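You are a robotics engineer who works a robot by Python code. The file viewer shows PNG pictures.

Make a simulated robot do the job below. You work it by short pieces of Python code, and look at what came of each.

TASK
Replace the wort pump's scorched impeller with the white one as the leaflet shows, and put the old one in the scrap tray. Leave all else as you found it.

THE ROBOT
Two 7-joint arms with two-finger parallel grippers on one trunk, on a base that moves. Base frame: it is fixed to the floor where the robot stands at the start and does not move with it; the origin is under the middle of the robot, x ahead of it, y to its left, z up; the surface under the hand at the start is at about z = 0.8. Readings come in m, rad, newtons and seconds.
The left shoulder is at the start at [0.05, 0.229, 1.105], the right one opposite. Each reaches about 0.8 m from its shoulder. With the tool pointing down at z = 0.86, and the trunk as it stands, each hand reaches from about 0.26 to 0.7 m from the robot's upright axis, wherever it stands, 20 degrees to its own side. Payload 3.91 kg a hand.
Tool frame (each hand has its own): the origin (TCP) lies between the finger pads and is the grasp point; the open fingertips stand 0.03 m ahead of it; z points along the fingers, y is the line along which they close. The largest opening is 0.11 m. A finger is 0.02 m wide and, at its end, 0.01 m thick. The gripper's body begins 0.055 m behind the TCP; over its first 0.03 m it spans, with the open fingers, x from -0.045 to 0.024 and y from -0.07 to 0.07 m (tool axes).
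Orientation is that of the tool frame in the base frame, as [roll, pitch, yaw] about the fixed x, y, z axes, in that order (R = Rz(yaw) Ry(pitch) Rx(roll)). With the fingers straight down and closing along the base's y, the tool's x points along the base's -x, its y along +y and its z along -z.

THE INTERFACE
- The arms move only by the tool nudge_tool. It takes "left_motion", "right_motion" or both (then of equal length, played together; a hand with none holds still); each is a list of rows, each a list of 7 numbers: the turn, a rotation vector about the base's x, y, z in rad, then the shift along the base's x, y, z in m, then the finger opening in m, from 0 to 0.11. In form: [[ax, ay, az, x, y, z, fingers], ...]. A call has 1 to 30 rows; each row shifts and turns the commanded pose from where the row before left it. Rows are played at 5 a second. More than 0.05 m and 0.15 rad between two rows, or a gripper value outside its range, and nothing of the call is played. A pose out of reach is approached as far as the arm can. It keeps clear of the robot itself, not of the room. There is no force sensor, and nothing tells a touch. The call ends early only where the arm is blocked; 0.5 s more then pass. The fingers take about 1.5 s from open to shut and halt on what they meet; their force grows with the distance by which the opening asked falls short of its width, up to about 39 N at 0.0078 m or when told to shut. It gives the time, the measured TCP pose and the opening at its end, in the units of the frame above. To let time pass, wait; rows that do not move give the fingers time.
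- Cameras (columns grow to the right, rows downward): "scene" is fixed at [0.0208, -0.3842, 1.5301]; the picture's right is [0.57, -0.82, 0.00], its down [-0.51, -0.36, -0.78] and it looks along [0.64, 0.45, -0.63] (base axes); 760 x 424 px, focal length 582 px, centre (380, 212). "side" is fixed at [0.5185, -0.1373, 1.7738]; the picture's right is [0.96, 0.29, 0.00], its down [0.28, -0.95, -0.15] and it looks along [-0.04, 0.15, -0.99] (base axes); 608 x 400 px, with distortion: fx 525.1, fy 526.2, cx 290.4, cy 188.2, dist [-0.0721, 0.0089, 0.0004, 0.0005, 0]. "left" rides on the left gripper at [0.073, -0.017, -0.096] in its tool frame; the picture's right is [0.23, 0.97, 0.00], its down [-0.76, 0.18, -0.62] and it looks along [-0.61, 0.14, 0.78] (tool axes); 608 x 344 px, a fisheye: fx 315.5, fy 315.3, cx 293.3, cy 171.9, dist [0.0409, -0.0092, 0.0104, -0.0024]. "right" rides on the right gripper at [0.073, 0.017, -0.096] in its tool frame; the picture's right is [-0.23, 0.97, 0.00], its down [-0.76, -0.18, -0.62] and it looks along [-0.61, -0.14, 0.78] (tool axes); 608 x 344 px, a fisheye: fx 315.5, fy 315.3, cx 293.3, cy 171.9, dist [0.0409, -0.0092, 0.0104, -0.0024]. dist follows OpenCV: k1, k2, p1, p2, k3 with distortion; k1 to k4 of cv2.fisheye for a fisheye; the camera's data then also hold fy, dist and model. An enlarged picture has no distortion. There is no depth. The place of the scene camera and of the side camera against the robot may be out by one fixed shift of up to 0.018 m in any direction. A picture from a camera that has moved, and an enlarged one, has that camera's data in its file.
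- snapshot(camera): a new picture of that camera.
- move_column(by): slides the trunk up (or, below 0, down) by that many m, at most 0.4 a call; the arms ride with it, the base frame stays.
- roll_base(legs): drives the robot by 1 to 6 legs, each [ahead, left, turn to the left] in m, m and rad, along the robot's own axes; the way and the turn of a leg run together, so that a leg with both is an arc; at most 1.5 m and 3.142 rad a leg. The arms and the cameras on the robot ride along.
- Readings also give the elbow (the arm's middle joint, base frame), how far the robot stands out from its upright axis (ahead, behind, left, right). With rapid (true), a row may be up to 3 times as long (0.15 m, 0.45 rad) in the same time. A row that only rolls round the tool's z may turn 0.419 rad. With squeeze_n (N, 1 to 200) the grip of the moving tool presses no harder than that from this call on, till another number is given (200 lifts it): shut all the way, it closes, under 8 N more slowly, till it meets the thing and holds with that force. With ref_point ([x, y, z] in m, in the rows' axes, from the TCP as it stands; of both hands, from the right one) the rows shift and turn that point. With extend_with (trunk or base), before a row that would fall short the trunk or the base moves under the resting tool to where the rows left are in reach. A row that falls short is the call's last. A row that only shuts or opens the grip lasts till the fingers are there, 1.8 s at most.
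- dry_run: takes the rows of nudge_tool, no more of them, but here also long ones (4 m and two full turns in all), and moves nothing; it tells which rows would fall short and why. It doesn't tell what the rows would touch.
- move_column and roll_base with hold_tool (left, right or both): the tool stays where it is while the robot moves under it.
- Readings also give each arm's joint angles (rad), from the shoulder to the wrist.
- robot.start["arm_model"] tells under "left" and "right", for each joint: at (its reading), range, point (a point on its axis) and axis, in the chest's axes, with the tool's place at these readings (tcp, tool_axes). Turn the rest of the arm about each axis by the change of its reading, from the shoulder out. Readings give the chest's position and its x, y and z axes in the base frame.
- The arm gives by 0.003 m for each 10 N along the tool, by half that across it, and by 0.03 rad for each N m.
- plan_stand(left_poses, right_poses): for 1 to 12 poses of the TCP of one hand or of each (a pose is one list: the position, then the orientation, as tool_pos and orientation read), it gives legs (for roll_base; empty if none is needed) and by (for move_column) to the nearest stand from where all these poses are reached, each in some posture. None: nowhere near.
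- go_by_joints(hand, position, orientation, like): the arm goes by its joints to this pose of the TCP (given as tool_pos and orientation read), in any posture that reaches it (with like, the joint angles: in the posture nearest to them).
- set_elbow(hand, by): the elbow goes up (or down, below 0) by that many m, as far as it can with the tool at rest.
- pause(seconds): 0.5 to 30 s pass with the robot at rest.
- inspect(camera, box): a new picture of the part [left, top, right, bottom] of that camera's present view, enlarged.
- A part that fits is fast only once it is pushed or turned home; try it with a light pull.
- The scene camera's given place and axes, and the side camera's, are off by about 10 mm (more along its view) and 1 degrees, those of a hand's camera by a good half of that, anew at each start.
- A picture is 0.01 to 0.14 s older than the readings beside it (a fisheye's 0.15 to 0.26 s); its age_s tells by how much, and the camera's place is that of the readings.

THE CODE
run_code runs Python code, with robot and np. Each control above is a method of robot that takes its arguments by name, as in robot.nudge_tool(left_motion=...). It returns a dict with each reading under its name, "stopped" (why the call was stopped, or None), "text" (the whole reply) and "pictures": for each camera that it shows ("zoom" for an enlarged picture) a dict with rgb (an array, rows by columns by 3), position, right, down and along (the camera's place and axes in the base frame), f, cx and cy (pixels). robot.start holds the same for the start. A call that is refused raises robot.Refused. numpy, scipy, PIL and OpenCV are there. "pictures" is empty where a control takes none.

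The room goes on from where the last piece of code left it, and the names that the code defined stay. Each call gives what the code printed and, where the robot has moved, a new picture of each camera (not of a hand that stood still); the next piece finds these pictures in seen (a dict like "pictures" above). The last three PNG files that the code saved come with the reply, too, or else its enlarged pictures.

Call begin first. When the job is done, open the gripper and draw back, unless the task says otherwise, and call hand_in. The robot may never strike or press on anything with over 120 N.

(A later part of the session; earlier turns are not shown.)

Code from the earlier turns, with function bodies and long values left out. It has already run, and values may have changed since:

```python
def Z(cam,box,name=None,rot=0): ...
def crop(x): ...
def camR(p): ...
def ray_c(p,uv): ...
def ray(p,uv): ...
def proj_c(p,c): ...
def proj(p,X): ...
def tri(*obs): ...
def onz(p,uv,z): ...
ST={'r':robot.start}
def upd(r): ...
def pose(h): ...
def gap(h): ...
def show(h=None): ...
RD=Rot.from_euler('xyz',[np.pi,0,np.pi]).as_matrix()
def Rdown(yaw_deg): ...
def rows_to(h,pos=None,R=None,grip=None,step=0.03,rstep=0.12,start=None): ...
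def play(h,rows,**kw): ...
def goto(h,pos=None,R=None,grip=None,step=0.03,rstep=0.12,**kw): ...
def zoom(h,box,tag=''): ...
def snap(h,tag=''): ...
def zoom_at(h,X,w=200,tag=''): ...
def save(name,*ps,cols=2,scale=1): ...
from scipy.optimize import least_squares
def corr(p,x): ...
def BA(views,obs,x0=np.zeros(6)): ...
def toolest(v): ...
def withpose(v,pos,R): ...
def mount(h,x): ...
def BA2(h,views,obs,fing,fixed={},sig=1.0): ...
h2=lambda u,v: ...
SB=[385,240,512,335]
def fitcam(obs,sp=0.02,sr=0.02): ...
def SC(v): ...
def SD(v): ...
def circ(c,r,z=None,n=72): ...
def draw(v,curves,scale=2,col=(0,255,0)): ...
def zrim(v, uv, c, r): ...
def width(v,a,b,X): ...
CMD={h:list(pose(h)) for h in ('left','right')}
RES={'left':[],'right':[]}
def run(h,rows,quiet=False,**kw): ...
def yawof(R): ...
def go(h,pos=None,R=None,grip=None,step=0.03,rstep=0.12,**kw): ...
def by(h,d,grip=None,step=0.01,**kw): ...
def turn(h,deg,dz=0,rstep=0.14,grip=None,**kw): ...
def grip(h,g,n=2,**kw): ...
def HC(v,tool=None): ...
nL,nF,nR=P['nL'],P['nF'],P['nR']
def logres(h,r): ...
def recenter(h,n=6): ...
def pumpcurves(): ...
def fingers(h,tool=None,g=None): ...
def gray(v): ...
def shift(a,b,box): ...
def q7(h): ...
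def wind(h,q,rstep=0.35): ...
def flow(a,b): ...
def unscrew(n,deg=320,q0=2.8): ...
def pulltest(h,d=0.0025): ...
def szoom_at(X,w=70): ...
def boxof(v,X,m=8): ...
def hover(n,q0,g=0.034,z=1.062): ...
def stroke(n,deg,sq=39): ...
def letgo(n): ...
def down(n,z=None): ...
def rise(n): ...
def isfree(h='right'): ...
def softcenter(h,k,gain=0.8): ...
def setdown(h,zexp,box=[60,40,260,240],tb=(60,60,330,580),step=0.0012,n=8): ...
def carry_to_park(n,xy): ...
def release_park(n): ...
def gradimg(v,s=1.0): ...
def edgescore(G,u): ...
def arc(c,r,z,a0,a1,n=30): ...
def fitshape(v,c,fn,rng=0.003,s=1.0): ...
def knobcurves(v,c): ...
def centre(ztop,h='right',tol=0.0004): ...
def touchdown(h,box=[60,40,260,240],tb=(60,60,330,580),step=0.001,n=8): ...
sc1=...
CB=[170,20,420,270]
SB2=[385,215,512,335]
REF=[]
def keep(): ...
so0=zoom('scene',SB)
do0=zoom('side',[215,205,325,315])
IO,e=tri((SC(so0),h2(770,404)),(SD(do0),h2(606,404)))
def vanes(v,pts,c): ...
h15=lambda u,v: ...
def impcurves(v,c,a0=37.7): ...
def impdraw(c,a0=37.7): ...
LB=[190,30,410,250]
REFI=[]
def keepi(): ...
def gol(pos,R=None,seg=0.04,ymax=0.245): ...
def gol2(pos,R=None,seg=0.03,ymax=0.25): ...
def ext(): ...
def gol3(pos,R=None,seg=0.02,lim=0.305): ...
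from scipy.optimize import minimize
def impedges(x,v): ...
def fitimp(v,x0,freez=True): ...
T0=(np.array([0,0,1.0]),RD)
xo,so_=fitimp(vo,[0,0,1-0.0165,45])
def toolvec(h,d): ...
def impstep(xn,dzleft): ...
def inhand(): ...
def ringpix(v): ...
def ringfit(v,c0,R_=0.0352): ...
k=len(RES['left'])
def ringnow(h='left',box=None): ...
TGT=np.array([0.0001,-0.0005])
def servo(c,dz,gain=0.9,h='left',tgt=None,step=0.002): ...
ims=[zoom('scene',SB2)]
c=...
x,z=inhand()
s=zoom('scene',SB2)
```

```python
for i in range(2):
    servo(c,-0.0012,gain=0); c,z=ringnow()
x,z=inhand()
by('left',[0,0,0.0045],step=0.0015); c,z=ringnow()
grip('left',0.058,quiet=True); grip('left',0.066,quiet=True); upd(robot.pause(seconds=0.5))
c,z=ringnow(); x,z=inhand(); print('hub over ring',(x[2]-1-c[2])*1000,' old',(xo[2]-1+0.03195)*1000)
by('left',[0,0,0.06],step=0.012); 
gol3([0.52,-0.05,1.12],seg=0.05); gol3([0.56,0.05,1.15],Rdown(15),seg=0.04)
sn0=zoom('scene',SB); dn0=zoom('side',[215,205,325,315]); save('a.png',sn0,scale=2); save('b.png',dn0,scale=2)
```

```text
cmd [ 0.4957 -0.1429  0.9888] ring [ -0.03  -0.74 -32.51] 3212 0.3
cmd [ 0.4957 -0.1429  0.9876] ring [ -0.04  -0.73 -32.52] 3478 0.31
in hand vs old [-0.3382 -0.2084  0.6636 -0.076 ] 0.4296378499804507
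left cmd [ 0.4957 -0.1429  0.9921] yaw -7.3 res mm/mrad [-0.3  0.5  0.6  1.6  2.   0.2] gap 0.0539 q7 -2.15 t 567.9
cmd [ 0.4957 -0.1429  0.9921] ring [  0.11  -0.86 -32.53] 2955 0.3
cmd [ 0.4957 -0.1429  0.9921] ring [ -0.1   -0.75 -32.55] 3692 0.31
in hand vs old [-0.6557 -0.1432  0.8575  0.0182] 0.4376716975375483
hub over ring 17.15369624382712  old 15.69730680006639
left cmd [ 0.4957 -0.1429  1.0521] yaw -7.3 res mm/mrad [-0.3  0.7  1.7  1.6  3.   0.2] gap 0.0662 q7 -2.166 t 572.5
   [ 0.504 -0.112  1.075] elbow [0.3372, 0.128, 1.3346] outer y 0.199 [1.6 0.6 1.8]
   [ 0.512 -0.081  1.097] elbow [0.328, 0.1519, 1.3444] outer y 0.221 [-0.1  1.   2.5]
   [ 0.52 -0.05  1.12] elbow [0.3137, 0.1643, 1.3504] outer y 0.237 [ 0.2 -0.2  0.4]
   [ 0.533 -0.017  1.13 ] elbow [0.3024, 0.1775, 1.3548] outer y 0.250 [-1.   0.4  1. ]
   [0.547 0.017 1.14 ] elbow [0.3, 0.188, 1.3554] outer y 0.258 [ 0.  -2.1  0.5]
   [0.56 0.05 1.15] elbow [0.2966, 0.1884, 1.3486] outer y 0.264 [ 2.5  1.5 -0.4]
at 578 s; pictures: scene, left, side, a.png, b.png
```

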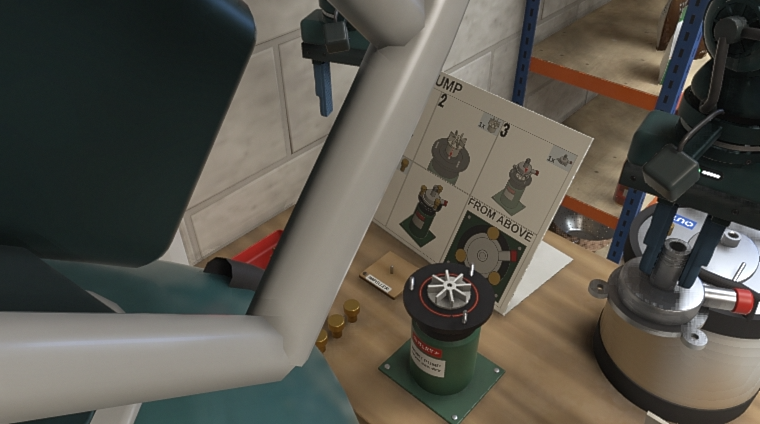

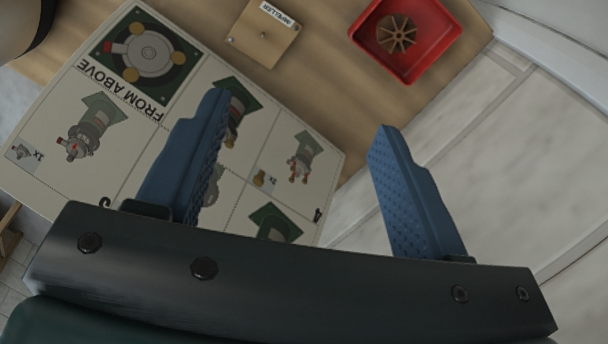

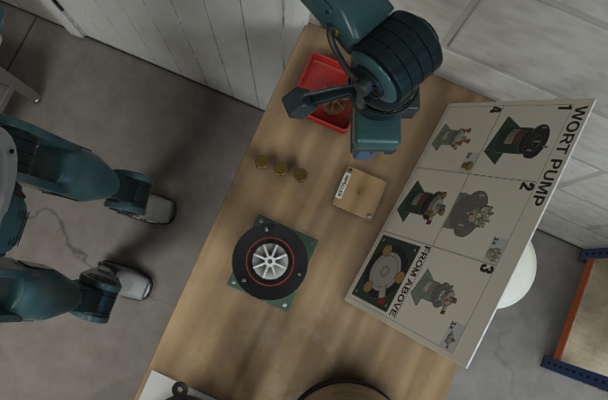

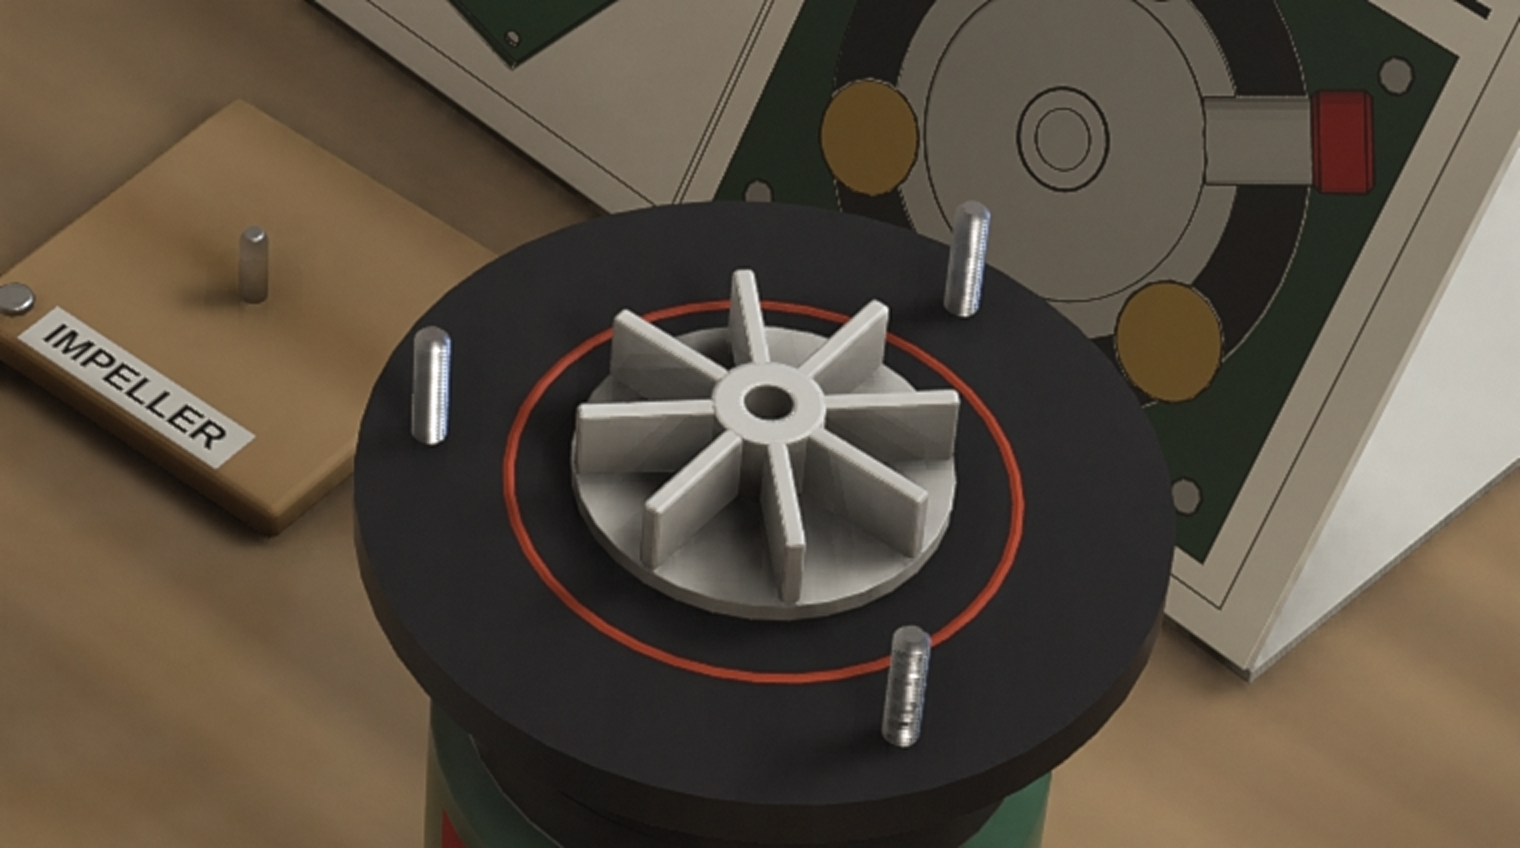

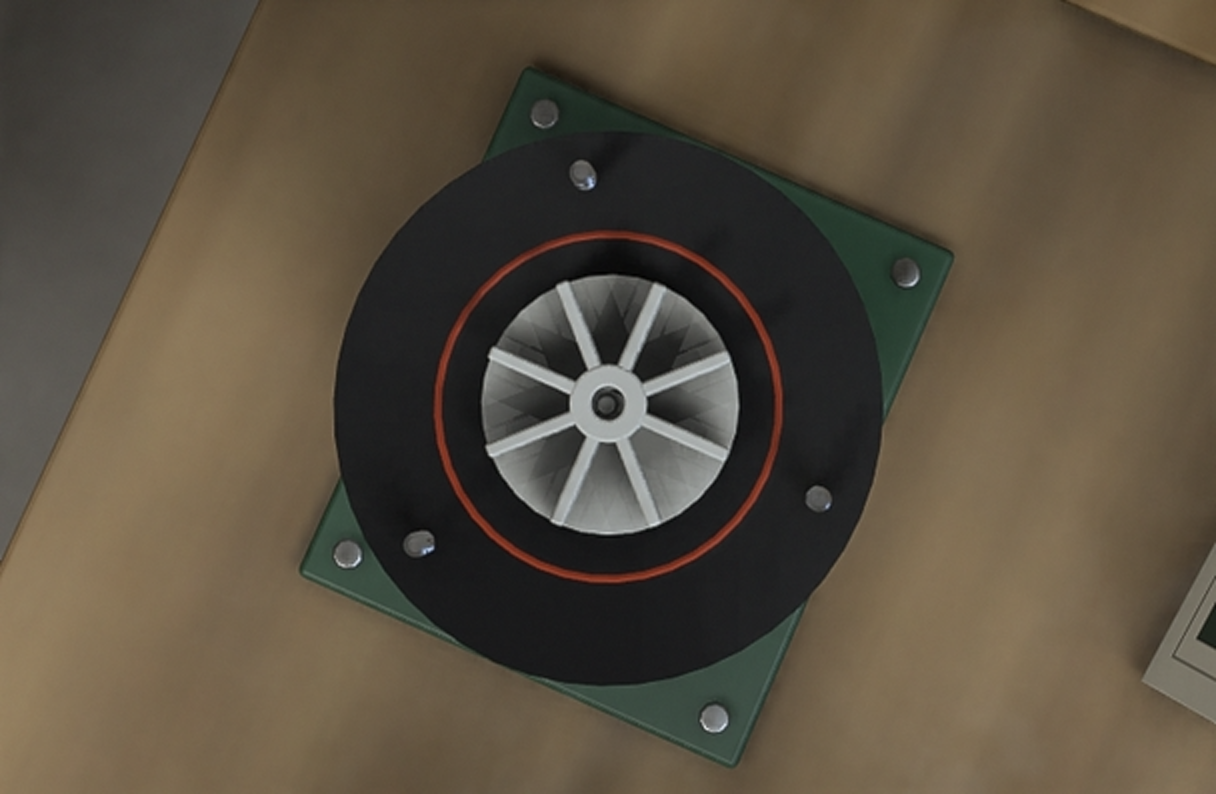

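```python
a=shift(so0,sn0,(335,160,435,250)); b=shift(do0,dn0,(250,150,355,255)); print(a,b, shift(so0,sn0,(200,155,235,230)))
Xn,e=tri((SC(so0),np.array(h2(770,404))+a[:2]),(SD(do0),np.array(h2(606,404))+b[:2])); print('new minus old, mm',(Xn-IO)*1000,e)
```

```text
(np.float64(-0.57), np.float64(-1.26), 0.9) (np.float64(0.97), np.float64(-0.73), 0.93) (np.float64(-0.09), np.float64(-0.04), 0.99)
new minus old, mm [0.3028 0.38   0.0242] [0.0001, 0.0002]
at 578 s; pictures: none, as the robot has not moved
```

```python
gol3([0.585,0.09,1.17],seg=0.03)
k=len(RES['right']); CC=REF[0]['cmd'][0].copy()
go('right',[0.475,-0.26,1.175],step=0.02); go('right',[CC[0],CC[1],1.17],RD,step=0.02); go('right',[CC[0],CC[1],1.13],step=0.015); go('right',[CC[0],CC[1],1.10],step=0.01)
softcenter('right',k,1.0); go('right',[CC[0],CC[1],1.08],RD,step=0.01); go('right',[CC[0],CC[1],1.06],step=0.006); upd(robot.pause(seconds=0.5))
def flangefit(v,dz):
    def cur(x): 
        return [arc(x,.0565,x[2],a,b,40) for a,b in ((128,232),(78,100),(255,285))]
    best=np.zeros(3); x0=np.array([0,0,1-dz])
    for s in (3,1.2):
        G=gradimg(v,s)
        def f(d):
            tot=[]
            for kk in cur(x0+d/1000):
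                u=proj(v,kk); ok=(u[:,1]>3)&(u[:,0]>3)&(u[:,0]<604); tot.append(np.minimum(edgescore(G,u),0.25)*ok)
            return -np.concatenate(tot).mean()
        if s==3: best=min([np.array([a,b,0.]) for a in np.arange(-3,3.1,.75) for b in np.arange(-3,3.1,.75)],key=f)
        best=minimize(f,best,method='Nelder-Mead',options=dict(initial_simplex=np.vstack([best,best+np.eye(3)*.5]),xatol=.02,fatol=1e-6)).x
    x=x0+best/1000; return x,cur(x)
zh=zoom('right',CB); zs=zoom('scene',SB2)
print('lugs in hand',shift(REF[7]['h'],zh,(75,115,140,190)),shift(REF[7]['h'],zh,(440,75,510,150)))
print('cover in scene',shift(REF[7]['s'],zs,(410,275,480,325)),shift(REF[7]['s'],zs,(555,165,612,245)),shift(REF[7]['s'],zs,(228,148,280,198)))
save('a.png',zh,REF[7]['h']); save('b.png',zs,REF[7]['s'])
```

```text
[0.572 0.07  1.16 ] elbow [0.2986, 0.1916, 1.3525] outer y 0.262 [ 0.3 -0.1 -1.8]
   [0.585 0.09  1.17 ] elbow [0.3008, 0.1848, 1.3509] outer y 0.257 [ 0.9  0.3 -2. ]
right cmd [ 0.475 -0.26   1.175] yaw 0.0 res mm/mrad [ 2.3  0.9 -0.2 -4.6  3.  -1.6] gap 0.0207 q7 -1.977 t 581.0
right cmd [ 0.4959 -0.1442  1.17  ] yaw -0.0 res mm/mrad [-1.2  0.5  0.2 -2.6  3.  -3.6] gap 0.0207 q7 -1.997 t 582.6
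right cmd [ 0.4959 -0.1442  1.13  ] yaw -0.0 res mm/mrad [-0.7  2.5  0.8 -4.6  3.  -1.6] gap 0.0207 q7 -1.979 t 583.6
right cmd [ 0.4959 -0.1442  1.1   ] yaw -0.0 res mm/mrad [-0.  -0.5 -0.9 -4.6  3.  -1.6] gap 0.0207 q7 -1.967 t 584.8
  aim corrected [ 0.1  0.9 -0.  -2.   1.5 -1. ]
right cmd [ 0.4959 -0.1442  1.08  ] yaw -0.0 res mm/mrad [ 0.8 -2.2 -0.5 -4.6  3.  -3.6] gap 0.0207 q7 -1.969 t 585.7
right cmd [ 0.4959 -0.1442  1.06  ] yaw -0.0 res mm/mrad [ 0.5 -0.8 -0.8 -4.6  3.  -3.6] gap 0.0207 q7 -1.96 t 586.8
lugs in hand (np.float64(0.23), np.float64(-0.98), 0.97) (np.float64(0.33), np.float64(0.91), 0.95)
cover in scene (np.float64(2.77), np.float64(4.13), 0.71) (np.float64(2.94), np.float64(4.44), 0.54) (np.float64(3.54), np.float64(3.61), 0.85)
at 587 s; pictures: scene, right, left, side, a.png, b.png
```

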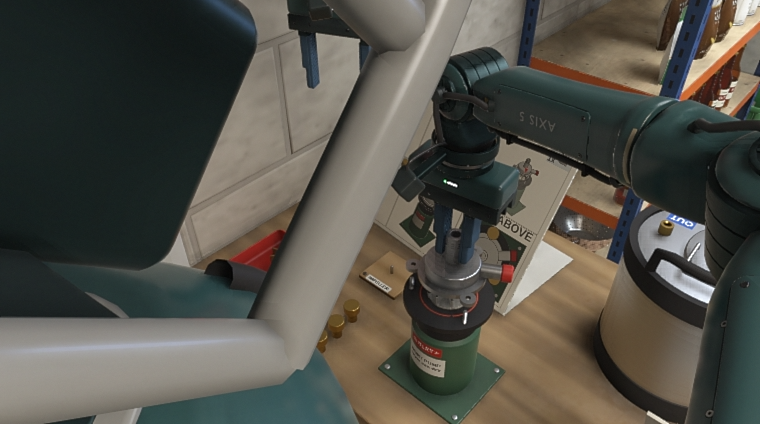

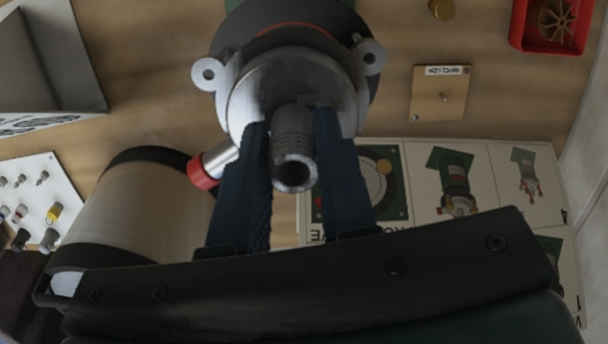

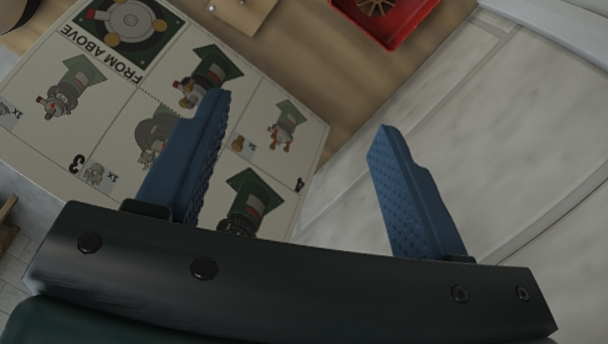

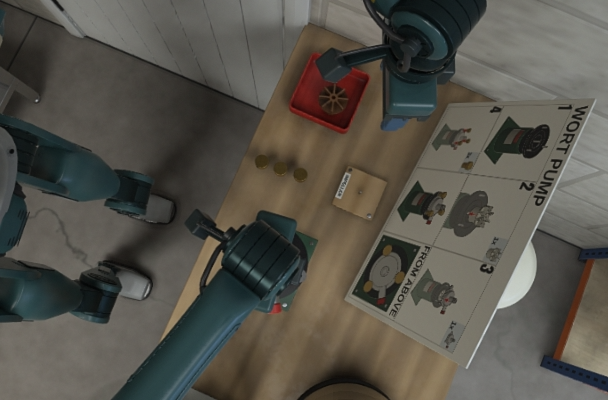

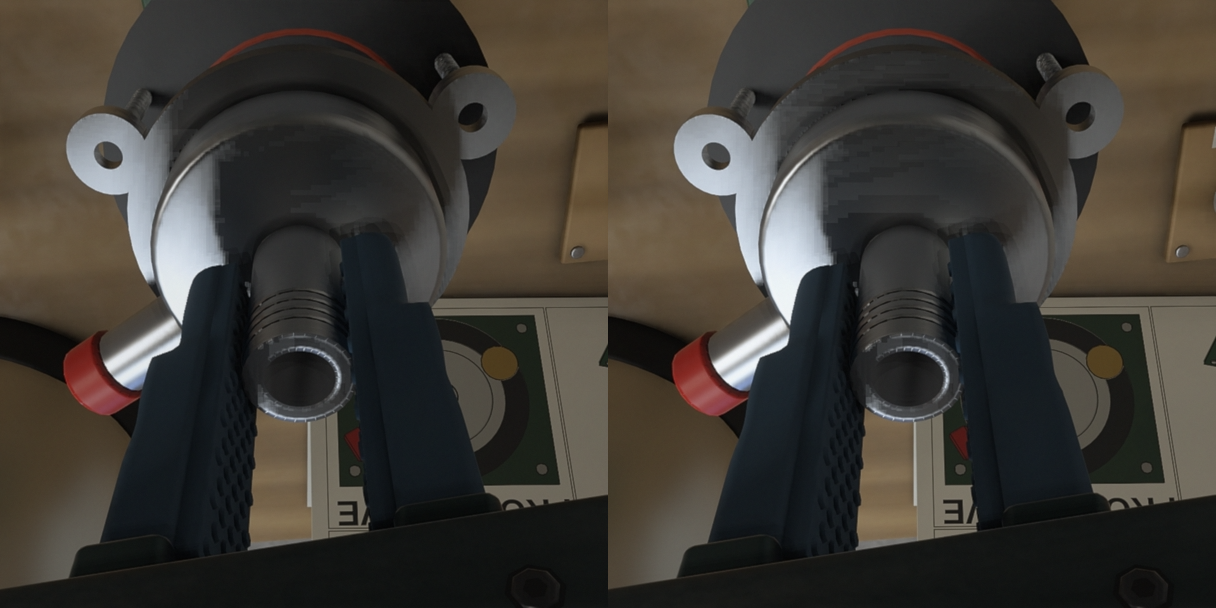

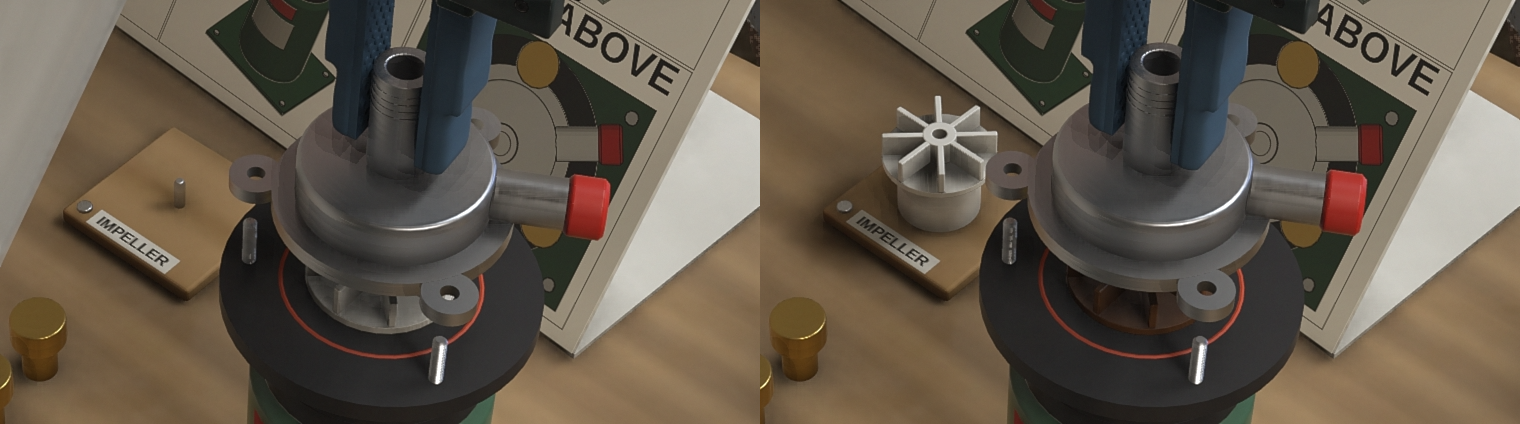

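```python
def jac(v,X):
    u=proj(v,X)[0]; return np.array([(proj(v,X+d)[0]-u) for d in np.eye(3)*0.001]).T
def coveroff(i,hand=True):
    upd(robot.pause(seconds=0.5)); zh=zoom('right',CB); zs=zoom('scene',SB2); R_=REF[i]; lift=R_['cmd'][0][2]-1.021
    A=[];b=[]; vs=SC(R_['s']); vh=HC(R_['h'],R_['cmd'])
    for X,w in [(np.r_[nL[:2],.963+lift],26),(np.r_[nR[:2],.963+lift],30),(np.array([.5225,-.205,.976+lift]),36)]:
        u=proj(vs,X)[0]; s=shift(R_['s'],zs,(int(u[0]-w),int(u[1]-w*.8),int(u[0]+w),int(u[1]+w*.8))); A+=list(jac(vs,X)); b+=list(s[:2]); print('  scene',[float(x) for x in s],end='')
    if hand:
        for X in (np.r_[nL[:2],.961],np.r_[nR[:2],.961]):
            u=proj(vh,X)[0]; s=shift(R_['h'],zh,(int(u[0]-16),int(u[1]-16),int(u[0]+16),int(u[1]+9))); A+=list(-jac(vh,X)); b+=list(s[:2]); print('  hand',[float(x) for x in s],end='')
    else:
        A.append([0,0,5.]); b.append(0)
    d=np.linalg.lstsq(np.array(A),np.array(b),rcond=None)[0]; print('\n offset mm',d.round(2),'resid',(np.array(A)@d-b).round(1)); return d/1000,zh,zs
d,zh,zs=coveroff(7)
by('right',-d); d,zh,zs=coveroff(7)
print([ (r_['cmd'][0][2].round(3), (r_['read'][0]*1000).round(1)) for r_ in REF])
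print([proj(SC(REF[0]['s']),np.r_[nR[:2],.965+r_['cmd'][0][2]-1.021]).round(1) for r_ in REF[:8]])
```

```text
scene [3.4, 3.27, 0.87]  scene [3.19, 3.99, 0.86]  scene [5.04, -9.71, 0.66]  hand [6.07, -0.78, 0.93]  hand [4.42, -0.35, 0.93]
 offset mm [-0.35 -1.41  1.28] resid [-0.4 -3.8  0.4 -4.2 -1.1  9.3 -1.5 -0.4  1.7 -1. ]
right cmd [ 0.4963 -0.1428  1.0587] yaw -0.0 res mm/mrad [-1.1  0.1  0.1 -4.6  3.  -3.6] gap 0.0207 q7 -1.962 t 588.3
  scene [-0.09, 2.72, 0.89]  scene [-0.81, 3.07, 0.9]  scene [-1.13, 3.02, 0.93]  hand [0.75, 0.49, 0.93]  hand [-1.96, 0.37, 0.93]
 offset mm [ 0.33  0.16 -1.75] resid [ 0.1  0.2  0.4 -0.2  0.4 -0.  -0.4  0.  -0.2  0.4]
[(np.float64(1.021), array([ 496.3, -143.4, 1022.8])), (np.float64(1.025), array([ 496. , -143.4, 1025.6])), (np.float64(1.031), array([ 496.1, -144.8, 1031.5])), (np.float64(1.037), array([ 494.1, -144.7, 1036.9])), (np.float64(1.041), array([ 494.8, -143.8, 1042.2])), (np.float64(1.045), array([ 495. , -144.2, 1046. ])), (np.float64(1.05), array([ 494.7, -144.7, 1050.1])), (np.float64(1.06), array([ 496.5, -144.1, 1060.8])), (np.float64(1.1), array([ 496.3, -143.7, 1101.7]))]
[array([[435.8, 366.9]]), array([[436.7, 358.9]]), array([[438.2, 347. ]]), array([[439.7, 334.8]]), array([[440.7, 326.7]]), array([[441.7, 318.5]]), array([[443. , 308.1]]), array([[445.6, 287.1]])]
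at 589 s; pictures: scene, side, 861_zoom.png, 864_zoom.png, 865_zoom.png
```

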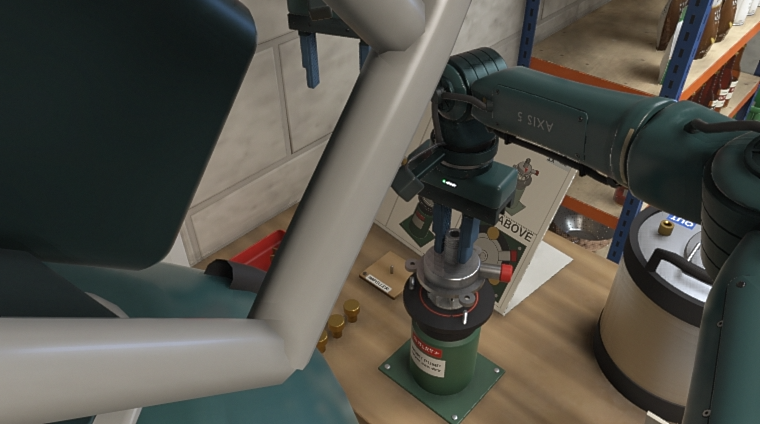

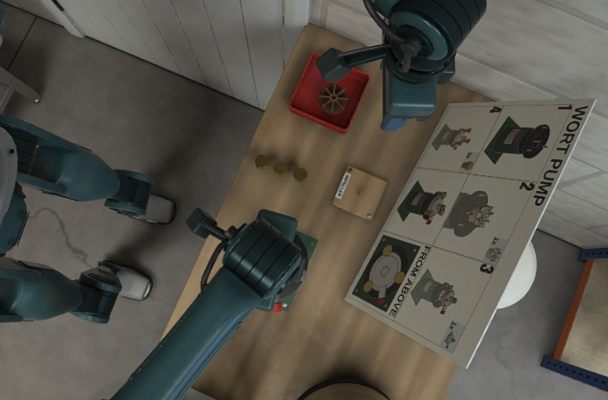

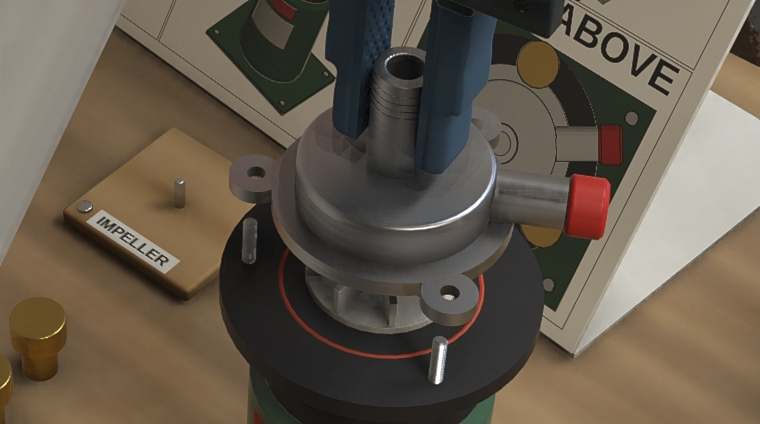

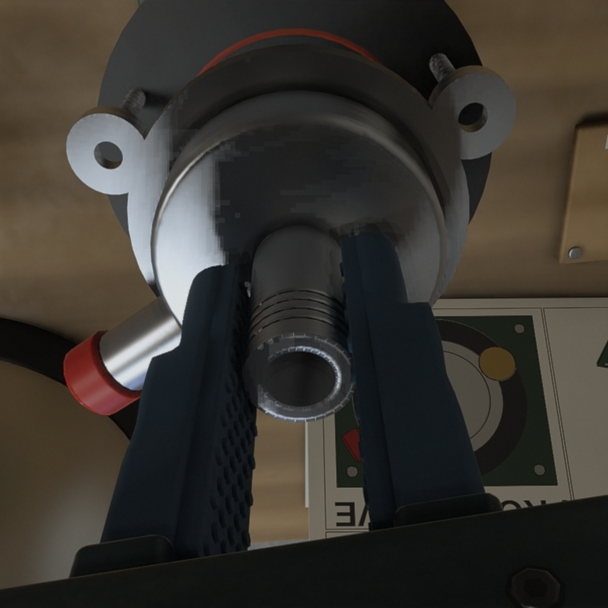

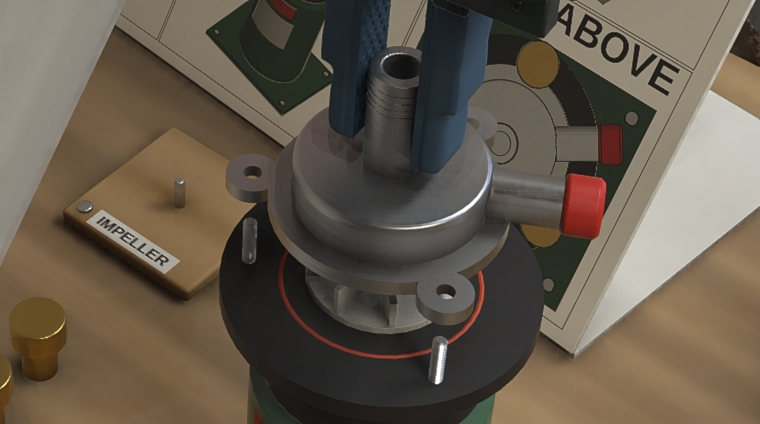

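```python
by('right',[-0.0002,-0.0001,-0.0083],step=0.002); d,zh,zs=coveroff(6)
ims=[zs]
if np.linalg.norm(d[:2])<0.002:
    by('right',np.r_[-d[:2]*0.7,-0.005-d[2]],step=0.002); d,zh,zs=coveroff(5,hand=False); ims.append(zs)
    by('right',[0,0,-0.004],step=0.001); d,zh,zs=coveroff(4,hand=False); ims.append(zs)
    by('right',[0,0,-0.004],step=0.001); d,zh,zs=coveroff(3,hand=False); ims.append(zs)
save('a.png',*ims); save('b.png',zh,REF[3]['h'])
```

```text
right cmd [ 0.4961 -0.1429  1.0504] yaw -0.0 res mm/mrad [ 0.3 -1.3  0.4 -4.6  3.  -1.6] gap 0.0207 q7 -1.96 t 590.0
  scene [2.07, -0.56, 0.86]  scene [1.2, -0.26, 0.93]  scene [0.87, -0.51, 0.89]  hand [1.58, -1.06, 0.78]  hand [0.07, -2.13, 0.92]
 offset mm [ 0.4  -0.29 -0.04] resid [-0.8  0.3  0.2 -0.   0.4  0.3 -0.6 -0.8  0.4  0.4]
right cmd [ 0.4958 -0.1427  1.0455] yaw -0.0 res mm/mrad [-1.   0.   0.6 -4.6  3.  -3.6] gap 0.0207 q7 -1.957 t 591.4
  scene [-1.93, -0.81, 0.92]  scene [-2.83, -0.44, 0.96]  scene [-1.42, 0.74, 0.79]
 offset mm [-0.34  0.61  0.01] resid [-0.1  0.7  0.7  0.3 -0.7 -0.9  0. ]
right cmd [ 0.4958 -0.1427  1.0415] yaw -0.0 res mm/mrad [-0.8 -1.6 -0.4 -4.6  3.  -1.6] gap 0.0207 q7 -1.955 t 593.3
  scene [-0.58, 1.35, 0.88]  scene [-1.24, 2.0, 0.97]  scene [-0.96, 2.19, 0.96]
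 offset mm [-0.93 -0.15 -0.01] resid [-0.5  0.4  0.3 -0.   0.2 -0.4 -0. ]
right cmd [ 0.4958 -0.1427  1.0375] yaw -0.0 res mm/mrad [-1.5  0.1 -0.8 -2.6  3.  -3.6] gap 0.0207 q7 -1.955 t 595.1
  scene [-1.15, -2.21, 0.83]  scene [-1.85, -1.93, 0.91]  scene [-0.25, -0.89, 0.82]
 offset mm [0.45 0.68 0.01] resid [ 0.2  0.7  0.7  0.2 -1.  -0.7  0.1]
at 596 s; pictures: scene, right, side, a.png, b.png
```

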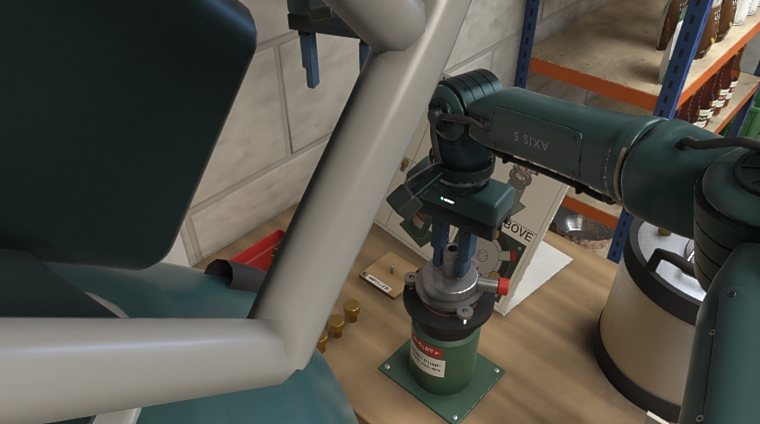

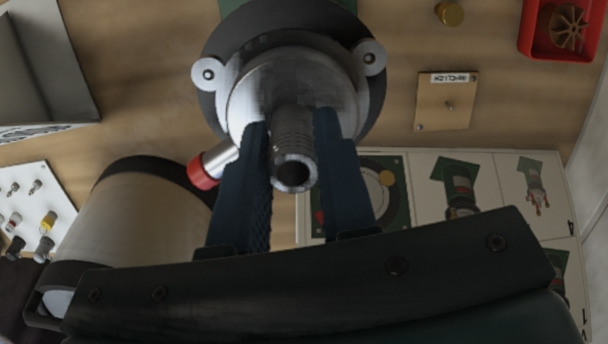

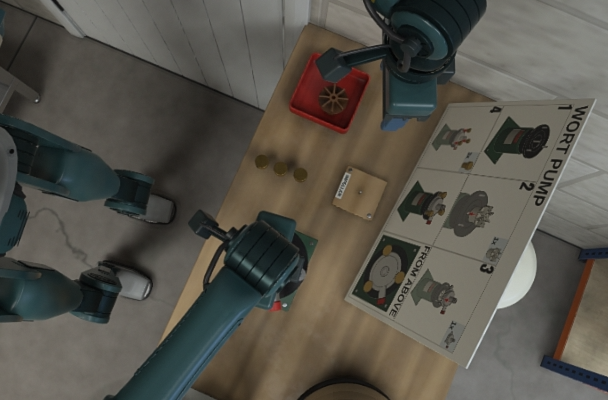

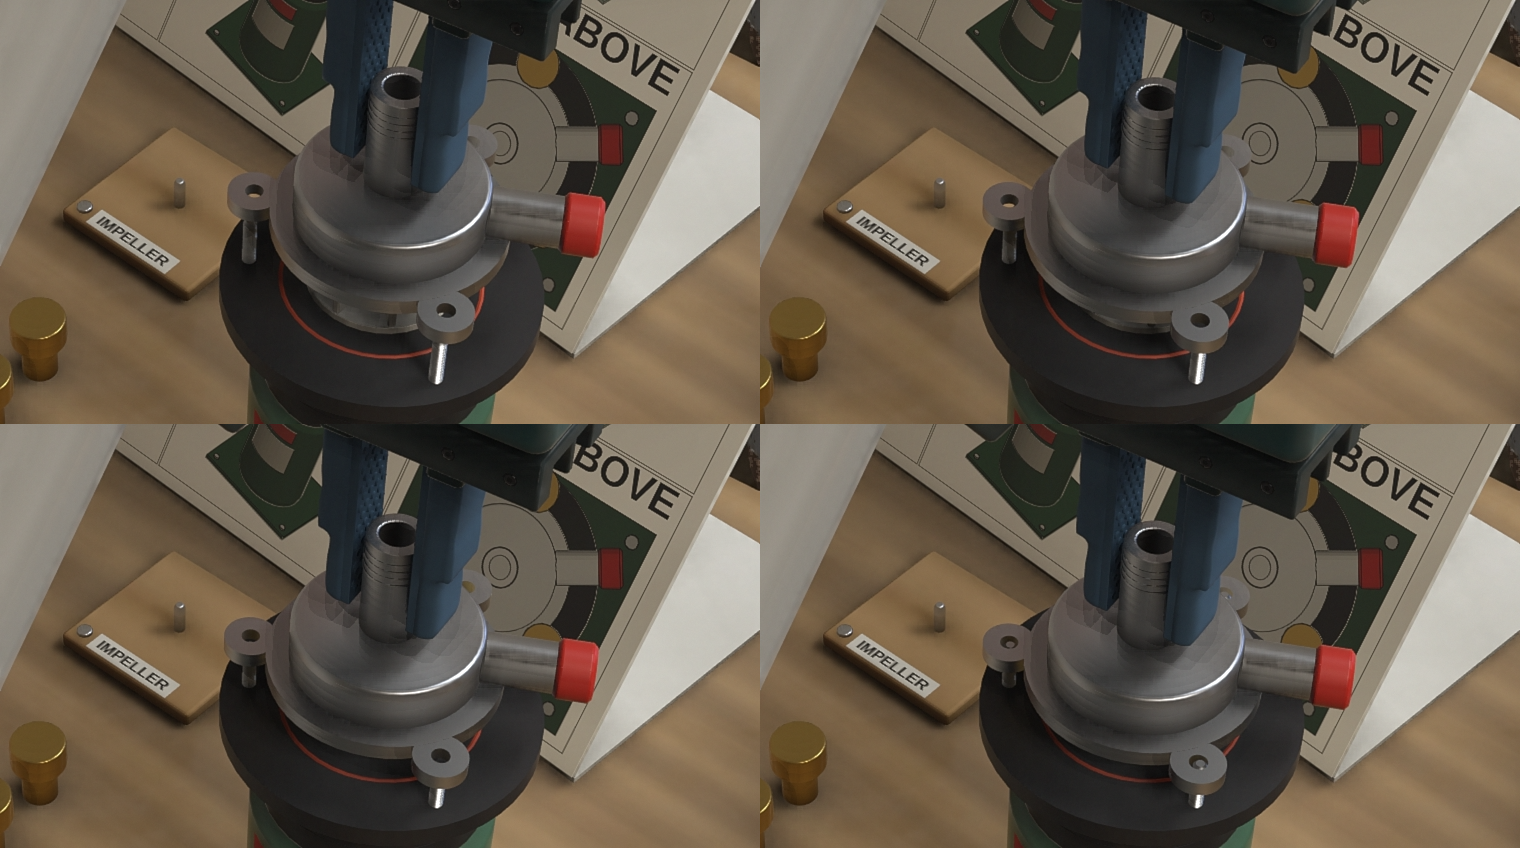

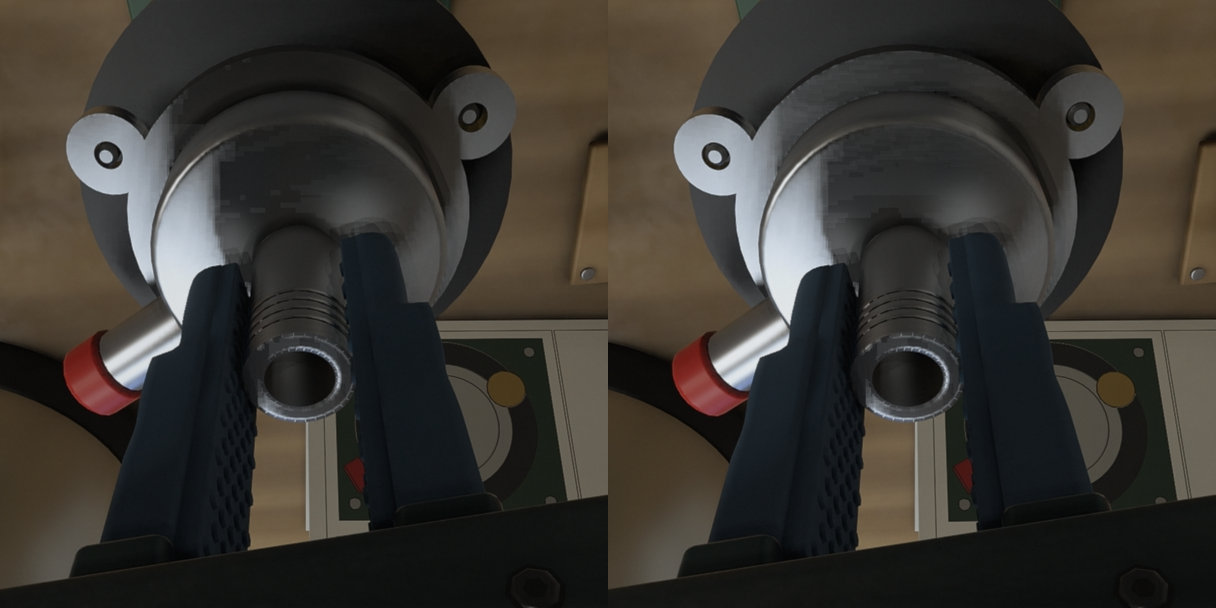

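```python
by('right',[0,-0.0005,-0.0065],step=0.002); d,zh,zs=coveroff(2,hand=False)
by('right',[0,0,-0.006],step=0.002); d,zh,zs=coveroff(1,hand=False)
by('right',[0,0,-0.003],step=0.001); d,zh,zs=coveroff(0,hand=False)
by('right',[0,0,-0.003],step=0.001); d,zh,zs=coveroff(0,hand=False)
save('a.png',zh,REF[0]['h']); save('b.png',zs,REF[0]['s'])
```

```text
right cmd [ 0.4958 -0.1432  1.031 ] yaw -0.0 res mm/mrad [ 0.6 -0.5 -0.7 -4.6  3.  -1.6] gap 0.0207 q7 -1.957 t 596.8
  scene [-2.39, 1.68, 0.74]  scene [-4.13, 2.15, 0.78]  scene [-3.26, 3.42, 0.78]
 offset mm [-1.61  0.39 -0.02] resid [-1.   0.6  0.8  0.4  0.2 -1.1 -0.1]
right cmd [ 0.4958 -0.1432  1.025 ] yaw -0.0 res mm/mrad [-0.8 -0.6  0.5 -4.6  3.  -3.6] gap 0.0207 q7 -1.955 t 598.4
  scene [0.27, 3.1, 0.89]  scene [-0.28, 3.9, 0.93]  scene [-0.38, 3.66, 0.77]
 offset mm [-1.47 -0.76 -0.01] resid [-0.7  0.2  0.2 -0.1  0.5 -0.2 -0.1]
right cmd [ 0.4958 -0.1432  1.022 ] yaw -0.0 res mm/mrad [-0.7 -0.7  1.  -2.6  1.  -1.6] gap 0.0207 q7 -1.953 t 599.7
  scene [-1.02, -0.68, 0.76]  scene [-0.96, -0.02, 0.79]  scene [-1.78, 0.17, 0.83]
 offset mm [-0.17  0.4  -0.01] resid [-0.2  0.5 -0.3 -0.2  0.5 -0.4 -0. ]
right cmd [ 0.4958 -0.1432  1.019 ] yaw -0.0 res mm/mrad [-0.8 -0.6  4.  -0.6  1.  -0.6] gap 0.0207 q7 -1.955 t 600.9
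  scene [-1.02, -0.63, 0.75]  scene [-1.03, 0.05, 0.78]  scene [-1.82, 0.22, 0.83]
 offset mm [-0.2   0.4  -0.01] resid [-0.2  0.5 -0.3 -0.2  0.5 -0.3 -0. ]
at 601 s; pictures: scene, right, side, a.png, b.png
```

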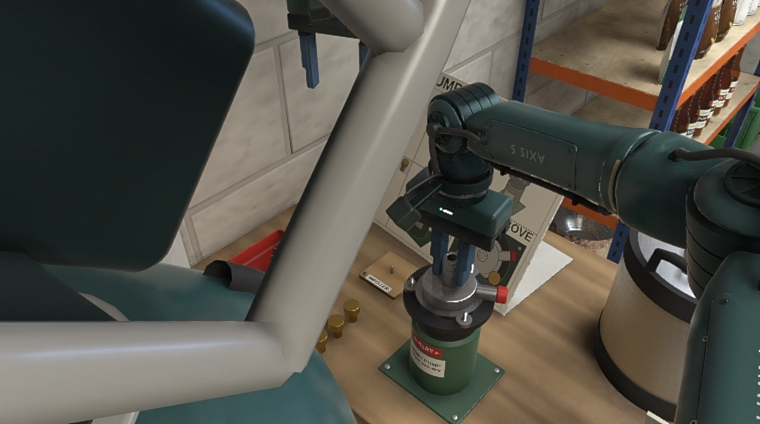

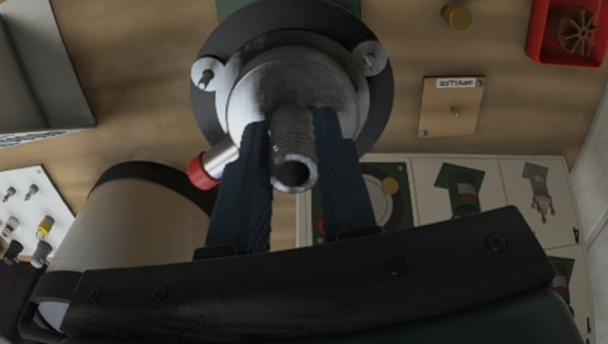

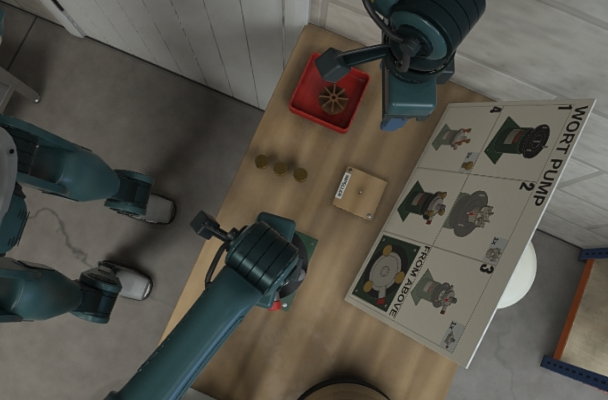

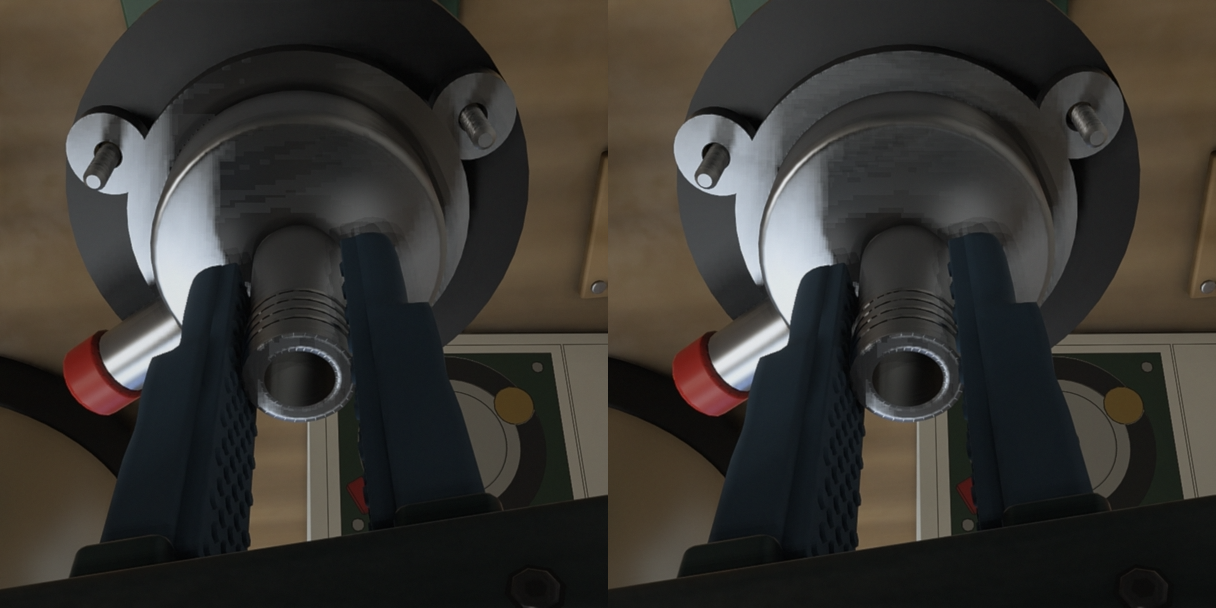

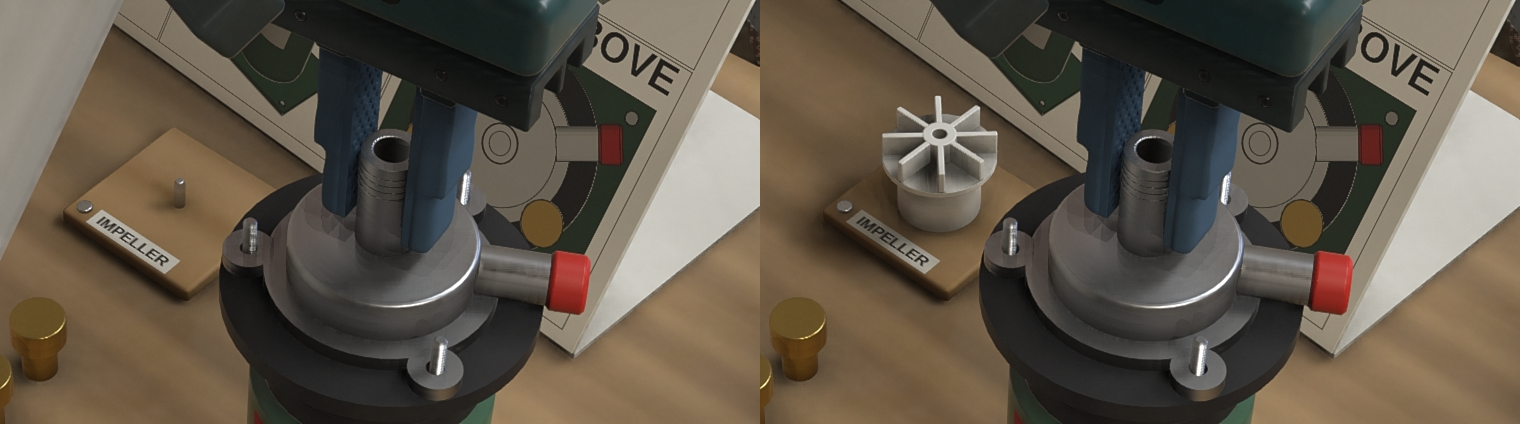

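```python
by('right',[0,0,0.003],step=0.001,quiet=True); grip('right',0.026,quiet=True); grip('right',0.045,quiet=True)
by('right',[0,0,0.05],step=0.012,quiet=True); by('right',[0,0,0.10],quiet=True); go('right',[0.45,-0.42,1.20],step=0.03); print(ST['r']['right_elbow'])
sc2=zoom('scene',SB); print([shift(sc1,sc2,b) for b in [(180,170,245,240),(415,320,490,395),(350,45,440,140),(590,200,650,290)]])
dv=zoom('side',[235,130,335,200]); save('a.png',sc2,dv)
k=len(RES['left'])
ok=gol3([0.55,0.04,1.08],seg=0.05) and gol3([0.50,0.02,0.96],Rdown(0),seg=0.04) and gol3([0.50,0.02,0.90],seg=0.03); softcenter('left',k)
go('left',[0.50,0.02,0.885],Rdown(0),grip=0.04,step=0.01); upd(robot.pause(seconds=0.5))
zh=zoom('left',LB); v=HC(zh,CMD['left']); c,s=fitshape(v,[0.5,0.02,0.8315],knobcurves); print(c,s); save('b.png',draw(v,knobcurves(v,c),1.5))
```

```text
right cmd [ 0.45 -0.42  1.2 ] yaw -0.0 res mm/mrad [-1.4 -2.1  2.2 -4.6 -3.  -0.6] gap 0.0446 q7 -2.18 t 610.9
[0.2644, -0.6558, 1.351]
[(np.float64(-0.41), np.float64(1.17), 0.93), (np.float64(-1.3), np.float64(2.42), 0.88), (np.float64(-1.06), np.float64(1.9), 0.96), (np.float64(-1.11), np.float64(2.85), 0.94)]
   [0.573 0.073 1.14 ] elbow [0.2989, 0.1913, 1.3422] outer y 0.264 [2.3 0.6 0. ]
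   [0.562 0.057 1.11 ] elbow [0.3005, 0.1989, 1.3328] outer y 0.269 [-0.1  0.7  0.7]
   [0.55 0.04 1.08] elbow [0.3051, 0.1969, 1.3251] outer y 0.270 [0.9 0.6 1.2]
   [0.538 0.035 1.05 ] elbow [0.2995, 0.202, 1.3139] outer y 0.277 [-0.8  0.7  0.8]
   [0.525 0.03  1.02 ] elbow [0.3025, 0.207, 1.3056] outer y 0.281 [-0.4  0.2 -1.4]
   [0.512 0.025 0.99 ] elbow [0.3014, 0.2051, 1.2928] outer y 0.281 [ 0.1  0.7 -2.4]
   [0.5  0.02 0.96] elbow [0.3011, 0.2063, 1.2829] outer y 0.281 [-0.8  0.7 -0.4]
   [0.5  0.02 0.93] elbow [0.309, 0.2037, 1.263] outer y 0.276 [-1.6  0.5  0.1]
   [0.5  0.02 0.9 ] elbow [0.3137, 0.1896, 1.2506] outer y 0.267 [-0.2  1.2 -1.5]
  aim corrected [-0.1  0.5 -0.3 -1.9 -1.2  0. ]
left cmd [0.5   0.02  0.885] yaw 0.0 res mm/mrad [ 0.   0.1 -1.  -1.6  1.  -2.6] gap 0.0481 q7 -2.314 t 619.3
[0.5009 0.0204 0.8315] 0.42558024905645225
at 620 s; pictures: scene, right, left, side, a.png, b.png
```

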